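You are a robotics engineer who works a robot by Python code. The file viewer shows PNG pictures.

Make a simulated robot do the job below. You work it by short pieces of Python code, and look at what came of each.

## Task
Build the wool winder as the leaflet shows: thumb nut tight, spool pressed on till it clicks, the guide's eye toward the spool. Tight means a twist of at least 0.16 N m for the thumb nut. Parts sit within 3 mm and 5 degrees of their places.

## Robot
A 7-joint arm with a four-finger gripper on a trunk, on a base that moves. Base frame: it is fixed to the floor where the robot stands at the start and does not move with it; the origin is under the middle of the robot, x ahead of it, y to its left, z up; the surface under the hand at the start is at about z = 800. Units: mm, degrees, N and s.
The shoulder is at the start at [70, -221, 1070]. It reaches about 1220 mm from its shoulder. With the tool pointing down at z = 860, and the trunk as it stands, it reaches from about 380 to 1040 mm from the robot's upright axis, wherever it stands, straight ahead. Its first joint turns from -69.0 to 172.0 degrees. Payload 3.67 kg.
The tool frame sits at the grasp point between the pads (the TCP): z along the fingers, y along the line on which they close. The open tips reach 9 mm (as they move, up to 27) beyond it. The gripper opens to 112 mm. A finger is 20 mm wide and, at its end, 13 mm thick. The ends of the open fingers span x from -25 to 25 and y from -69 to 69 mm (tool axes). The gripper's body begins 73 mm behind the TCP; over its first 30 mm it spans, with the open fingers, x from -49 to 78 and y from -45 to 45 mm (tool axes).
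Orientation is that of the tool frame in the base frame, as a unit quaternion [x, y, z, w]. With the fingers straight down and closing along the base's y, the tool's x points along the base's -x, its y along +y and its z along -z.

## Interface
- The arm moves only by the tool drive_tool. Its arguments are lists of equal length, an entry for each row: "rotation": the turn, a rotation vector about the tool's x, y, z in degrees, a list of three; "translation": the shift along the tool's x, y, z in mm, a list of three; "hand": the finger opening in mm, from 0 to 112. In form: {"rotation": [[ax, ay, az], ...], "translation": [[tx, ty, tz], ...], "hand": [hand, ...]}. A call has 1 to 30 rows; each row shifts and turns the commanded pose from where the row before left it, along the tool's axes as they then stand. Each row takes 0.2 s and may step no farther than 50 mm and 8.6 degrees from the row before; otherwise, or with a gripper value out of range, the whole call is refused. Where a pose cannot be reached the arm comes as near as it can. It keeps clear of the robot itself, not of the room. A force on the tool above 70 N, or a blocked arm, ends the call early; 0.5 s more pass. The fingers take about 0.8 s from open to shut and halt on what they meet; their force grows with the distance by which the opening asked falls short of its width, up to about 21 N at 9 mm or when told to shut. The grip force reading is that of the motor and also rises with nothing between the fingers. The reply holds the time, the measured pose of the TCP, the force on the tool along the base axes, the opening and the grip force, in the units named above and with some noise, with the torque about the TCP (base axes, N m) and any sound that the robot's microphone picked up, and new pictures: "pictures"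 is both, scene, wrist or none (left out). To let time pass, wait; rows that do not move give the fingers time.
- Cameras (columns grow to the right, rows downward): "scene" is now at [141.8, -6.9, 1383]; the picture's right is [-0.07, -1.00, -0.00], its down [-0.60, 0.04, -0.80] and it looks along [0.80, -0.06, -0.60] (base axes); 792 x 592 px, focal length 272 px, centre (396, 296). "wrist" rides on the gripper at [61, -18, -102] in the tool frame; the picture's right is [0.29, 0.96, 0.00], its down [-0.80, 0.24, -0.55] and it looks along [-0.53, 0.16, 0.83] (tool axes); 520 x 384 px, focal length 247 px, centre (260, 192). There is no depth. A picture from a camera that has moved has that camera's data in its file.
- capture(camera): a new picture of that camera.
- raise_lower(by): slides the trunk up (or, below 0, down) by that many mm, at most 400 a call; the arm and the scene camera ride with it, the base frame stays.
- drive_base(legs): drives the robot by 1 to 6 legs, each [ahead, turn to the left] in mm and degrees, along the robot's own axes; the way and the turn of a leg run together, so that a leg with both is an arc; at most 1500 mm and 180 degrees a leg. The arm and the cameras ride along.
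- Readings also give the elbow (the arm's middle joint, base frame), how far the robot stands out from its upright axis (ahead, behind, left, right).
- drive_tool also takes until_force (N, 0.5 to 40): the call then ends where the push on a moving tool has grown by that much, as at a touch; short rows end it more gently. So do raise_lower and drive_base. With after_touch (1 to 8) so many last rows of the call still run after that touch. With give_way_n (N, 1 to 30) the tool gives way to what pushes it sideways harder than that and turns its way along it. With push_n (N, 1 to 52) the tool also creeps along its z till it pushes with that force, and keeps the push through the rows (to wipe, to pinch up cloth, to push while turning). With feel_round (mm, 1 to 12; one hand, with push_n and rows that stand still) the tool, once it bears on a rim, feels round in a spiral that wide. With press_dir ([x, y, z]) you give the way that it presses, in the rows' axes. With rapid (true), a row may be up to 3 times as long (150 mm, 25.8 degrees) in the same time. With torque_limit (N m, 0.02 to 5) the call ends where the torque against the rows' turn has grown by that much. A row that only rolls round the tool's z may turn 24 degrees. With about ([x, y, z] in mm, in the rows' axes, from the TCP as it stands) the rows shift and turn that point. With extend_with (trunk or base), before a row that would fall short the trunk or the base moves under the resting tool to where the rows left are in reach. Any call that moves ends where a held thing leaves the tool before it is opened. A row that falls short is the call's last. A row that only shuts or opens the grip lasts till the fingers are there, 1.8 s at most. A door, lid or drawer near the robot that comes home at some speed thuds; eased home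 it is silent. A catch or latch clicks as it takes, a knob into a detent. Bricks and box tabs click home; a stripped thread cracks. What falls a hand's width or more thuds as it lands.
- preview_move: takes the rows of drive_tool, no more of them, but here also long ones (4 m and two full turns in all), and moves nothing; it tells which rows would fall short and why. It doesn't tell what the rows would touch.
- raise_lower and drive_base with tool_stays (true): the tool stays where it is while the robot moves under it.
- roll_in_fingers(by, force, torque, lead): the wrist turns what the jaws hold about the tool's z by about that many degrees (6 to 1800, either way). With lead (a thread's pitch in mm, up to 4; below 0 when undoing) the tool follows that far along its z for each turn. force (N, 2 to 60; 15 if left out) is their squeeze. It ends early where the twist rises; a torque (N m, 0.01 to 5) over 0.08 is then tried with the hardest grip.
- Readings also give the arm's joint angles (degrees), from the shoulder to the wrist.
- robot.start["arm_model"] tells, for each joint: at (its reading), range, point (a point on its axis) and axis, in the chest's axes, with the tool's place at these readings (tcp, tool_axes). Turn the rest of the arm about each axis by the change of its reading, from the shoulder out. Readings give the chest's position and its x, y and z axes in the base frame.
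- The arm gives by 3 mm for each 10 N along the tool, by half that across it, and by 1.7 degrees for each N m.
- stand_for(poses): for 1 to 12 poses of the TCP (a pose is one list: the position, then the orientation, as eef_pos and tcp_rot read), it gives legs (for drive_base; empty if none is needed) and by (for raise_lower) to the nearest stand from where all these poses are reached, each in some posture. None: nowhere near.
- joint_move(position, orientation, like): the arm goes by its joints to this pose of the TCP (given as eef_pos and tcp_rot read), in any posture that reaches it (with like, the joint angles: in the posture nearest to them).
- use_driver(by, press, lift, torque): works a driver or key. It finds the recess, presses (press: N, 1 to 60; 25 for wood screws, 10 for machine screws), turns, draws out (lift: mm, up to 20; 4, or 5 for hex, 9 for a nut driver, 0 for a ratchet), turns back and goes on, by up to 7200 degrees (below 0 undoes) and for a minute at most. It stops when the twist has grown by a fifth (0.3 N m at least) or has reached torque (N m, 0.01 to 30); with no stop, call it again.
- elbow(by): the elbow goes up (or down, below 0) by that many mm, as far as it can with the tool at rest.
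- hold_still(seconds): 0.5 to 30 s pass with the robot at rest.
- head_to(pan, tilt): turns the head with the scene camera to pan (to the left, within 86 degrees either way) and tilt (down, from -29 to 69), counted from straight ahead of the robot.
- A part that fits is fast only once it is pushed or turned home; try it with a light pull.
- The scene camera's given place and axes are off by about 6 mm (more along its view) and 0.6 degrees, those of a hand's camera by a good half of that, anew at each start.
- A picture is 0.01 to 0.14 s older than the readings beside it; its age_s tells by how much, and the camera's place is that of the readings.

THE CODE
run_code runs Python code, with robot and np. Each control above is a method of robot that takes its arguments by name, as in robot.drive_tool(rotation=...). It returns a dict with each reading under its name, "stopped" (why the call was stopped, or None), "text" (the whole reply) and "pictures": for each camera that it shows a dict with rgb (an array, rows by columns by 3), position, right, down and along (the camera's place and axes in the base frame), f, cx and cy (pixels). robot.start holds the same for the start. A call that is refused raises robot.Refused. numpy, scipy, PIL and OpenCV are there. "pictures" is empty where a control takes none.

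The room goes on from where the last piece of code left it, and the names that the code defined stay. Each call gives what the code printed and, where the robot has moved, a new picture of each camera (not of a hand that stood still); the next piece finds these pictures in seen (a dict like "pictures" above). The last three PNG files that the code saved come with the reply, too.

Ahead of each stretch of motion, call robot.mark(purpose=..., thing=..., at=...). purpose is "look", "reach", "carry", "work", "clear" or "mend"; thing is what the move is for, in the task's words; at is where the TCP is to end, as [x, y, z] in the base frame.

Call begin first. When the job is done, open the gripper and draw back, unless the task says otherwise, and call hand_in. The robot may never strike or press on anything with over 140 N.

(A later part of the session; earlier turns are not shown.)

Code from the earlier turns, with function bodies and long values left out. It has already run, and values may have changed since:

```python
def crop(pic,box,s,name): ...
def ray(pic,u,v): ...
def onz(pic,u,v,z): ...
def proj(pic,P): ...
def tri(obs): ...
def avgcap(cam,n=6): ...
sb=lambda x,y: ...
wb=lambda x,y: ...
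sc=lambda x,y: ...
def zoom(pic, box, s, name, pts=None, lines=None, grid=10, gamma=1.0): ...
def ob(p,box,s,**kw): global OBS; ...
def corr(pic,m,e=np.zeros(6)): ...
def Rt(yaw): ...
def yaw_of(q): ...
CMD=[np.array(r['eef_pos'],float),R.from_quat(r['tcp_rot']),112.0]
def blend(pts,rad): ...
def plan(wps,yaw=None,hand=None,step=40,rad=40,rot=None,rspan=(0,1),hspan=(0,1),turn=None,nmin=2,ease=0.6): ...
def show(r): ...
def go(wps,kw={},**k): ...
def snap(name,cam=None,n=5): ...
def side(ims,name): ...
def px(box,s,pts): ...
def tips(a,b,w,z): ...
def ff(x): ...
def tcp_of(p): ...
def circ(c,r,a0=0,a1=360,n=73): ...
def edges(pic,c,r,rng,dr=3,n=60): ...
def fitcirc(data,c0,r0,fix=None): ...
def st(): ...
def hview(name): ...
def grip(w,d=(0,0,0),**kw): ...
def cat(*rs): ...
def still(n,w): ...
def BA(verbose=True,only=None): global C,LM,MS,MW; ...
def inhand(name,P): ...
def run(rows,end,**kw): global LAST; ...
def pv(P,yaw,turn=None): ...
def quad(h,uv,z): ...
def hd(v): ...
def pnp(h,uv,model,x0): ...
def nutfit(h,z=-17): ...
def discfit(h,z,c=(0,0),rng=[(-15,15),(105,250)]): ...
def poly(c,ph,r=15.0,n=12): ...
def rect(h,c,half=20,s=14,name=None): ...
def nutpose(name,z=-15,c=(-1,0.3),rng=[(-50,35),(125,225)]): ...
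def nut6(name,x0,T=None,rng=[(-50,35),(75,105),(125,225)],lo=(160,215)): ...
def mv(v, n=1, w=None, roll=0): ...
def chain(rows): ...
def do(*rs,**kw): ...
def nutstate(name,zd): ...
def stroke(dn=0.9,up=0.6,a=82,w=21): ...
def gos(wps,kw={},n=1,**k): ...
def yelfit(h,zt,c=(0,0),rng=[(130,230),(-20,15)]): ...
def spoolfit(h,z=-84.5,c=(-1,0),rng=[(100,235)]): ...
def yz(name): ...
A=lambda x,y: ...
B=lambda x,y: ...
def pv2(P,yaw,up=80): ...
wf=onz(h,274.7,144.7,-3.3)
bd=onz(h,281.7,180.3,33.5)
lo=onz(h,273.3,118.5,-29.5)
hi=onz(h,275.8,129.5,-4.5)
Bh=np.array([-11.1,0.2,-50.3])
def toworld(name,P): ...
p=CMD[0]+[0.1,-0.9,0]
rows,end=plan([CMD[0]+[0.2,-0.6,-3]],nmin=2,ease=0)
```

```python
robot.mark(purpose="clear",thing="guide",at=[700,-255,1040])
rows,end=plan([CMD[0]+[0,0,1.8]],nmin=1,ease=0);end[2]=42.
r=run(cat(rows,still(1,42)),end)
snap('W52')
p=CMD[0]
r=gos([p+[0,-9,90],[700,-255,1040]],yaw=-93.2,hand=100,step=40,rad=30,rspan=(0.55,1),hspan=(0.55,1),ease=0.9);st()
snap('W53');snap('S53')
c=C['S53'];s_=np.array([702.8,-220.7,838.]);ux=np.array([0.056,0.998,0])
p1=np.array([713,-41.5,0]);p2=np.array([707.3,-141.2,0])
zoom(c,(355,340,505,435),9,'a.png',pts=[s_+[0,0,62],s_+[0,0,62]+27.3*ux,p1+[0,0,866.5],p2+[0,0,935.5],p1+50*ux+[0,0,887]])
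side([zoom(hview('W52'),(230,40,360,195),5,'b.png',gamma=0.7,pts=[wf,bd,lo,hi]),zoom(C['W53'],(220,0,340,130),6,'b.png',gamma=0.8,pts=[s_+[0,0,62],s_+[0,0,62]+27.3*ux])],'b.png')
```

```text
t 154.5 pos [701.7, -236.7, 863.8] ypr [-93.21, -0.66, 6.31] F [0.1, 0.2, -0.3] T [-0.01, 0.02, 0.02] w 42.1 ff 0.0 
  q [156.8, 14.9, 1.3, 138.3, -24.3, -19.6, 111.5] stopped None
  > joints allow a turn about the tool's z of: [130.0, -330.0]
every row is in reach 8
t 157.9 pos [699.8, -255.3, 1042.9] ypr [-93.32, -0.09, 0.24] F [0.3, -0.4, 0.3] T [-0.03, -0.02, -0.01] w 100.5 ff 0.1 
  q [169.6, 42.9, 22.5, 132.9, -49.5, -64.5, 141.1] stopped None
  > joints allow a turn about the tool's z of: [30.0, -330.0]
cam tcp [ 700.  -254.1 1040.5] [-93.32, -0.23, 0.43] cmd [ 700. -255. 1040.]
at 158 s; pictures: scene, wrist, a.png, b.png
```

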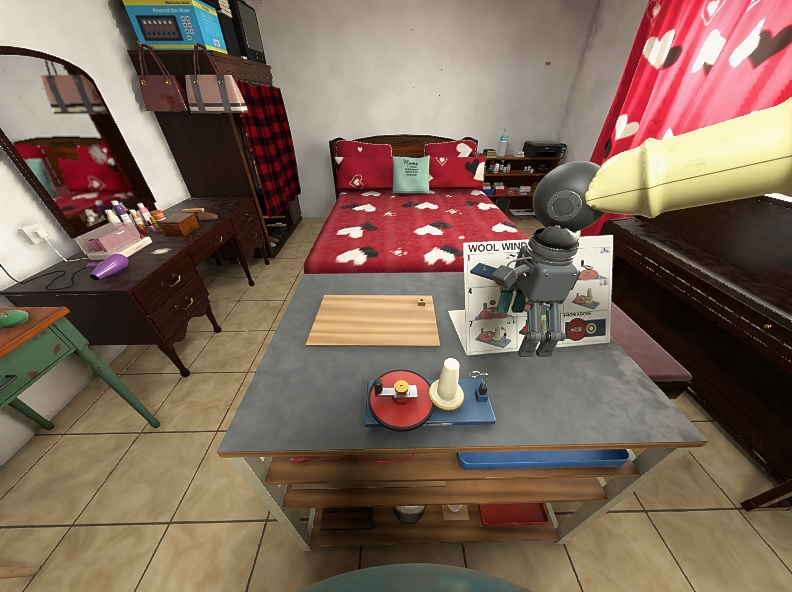

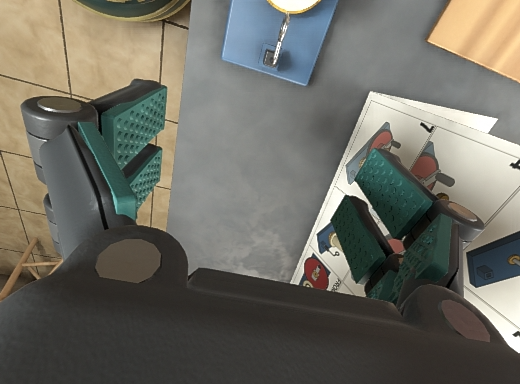

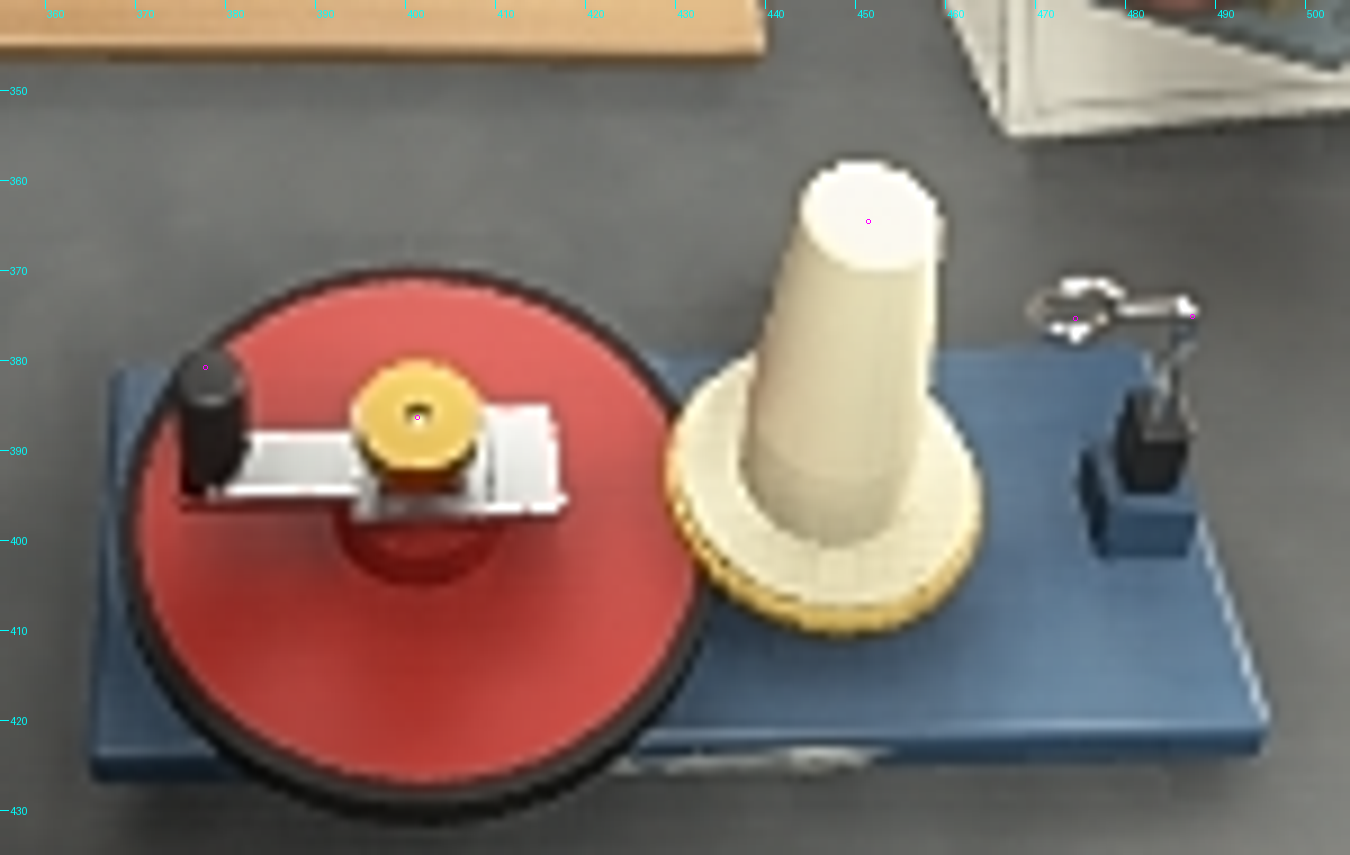

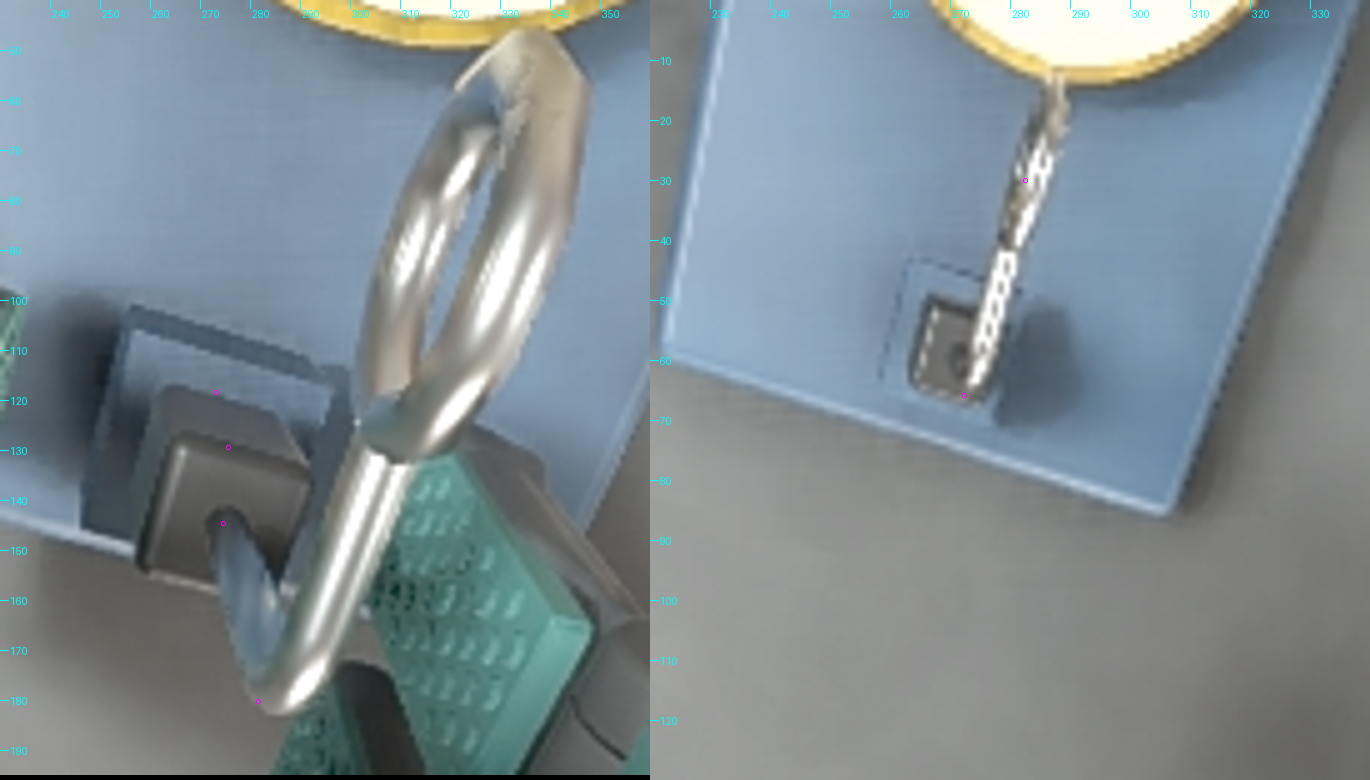

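Request:
hand_in()

```text
Handed in.
```

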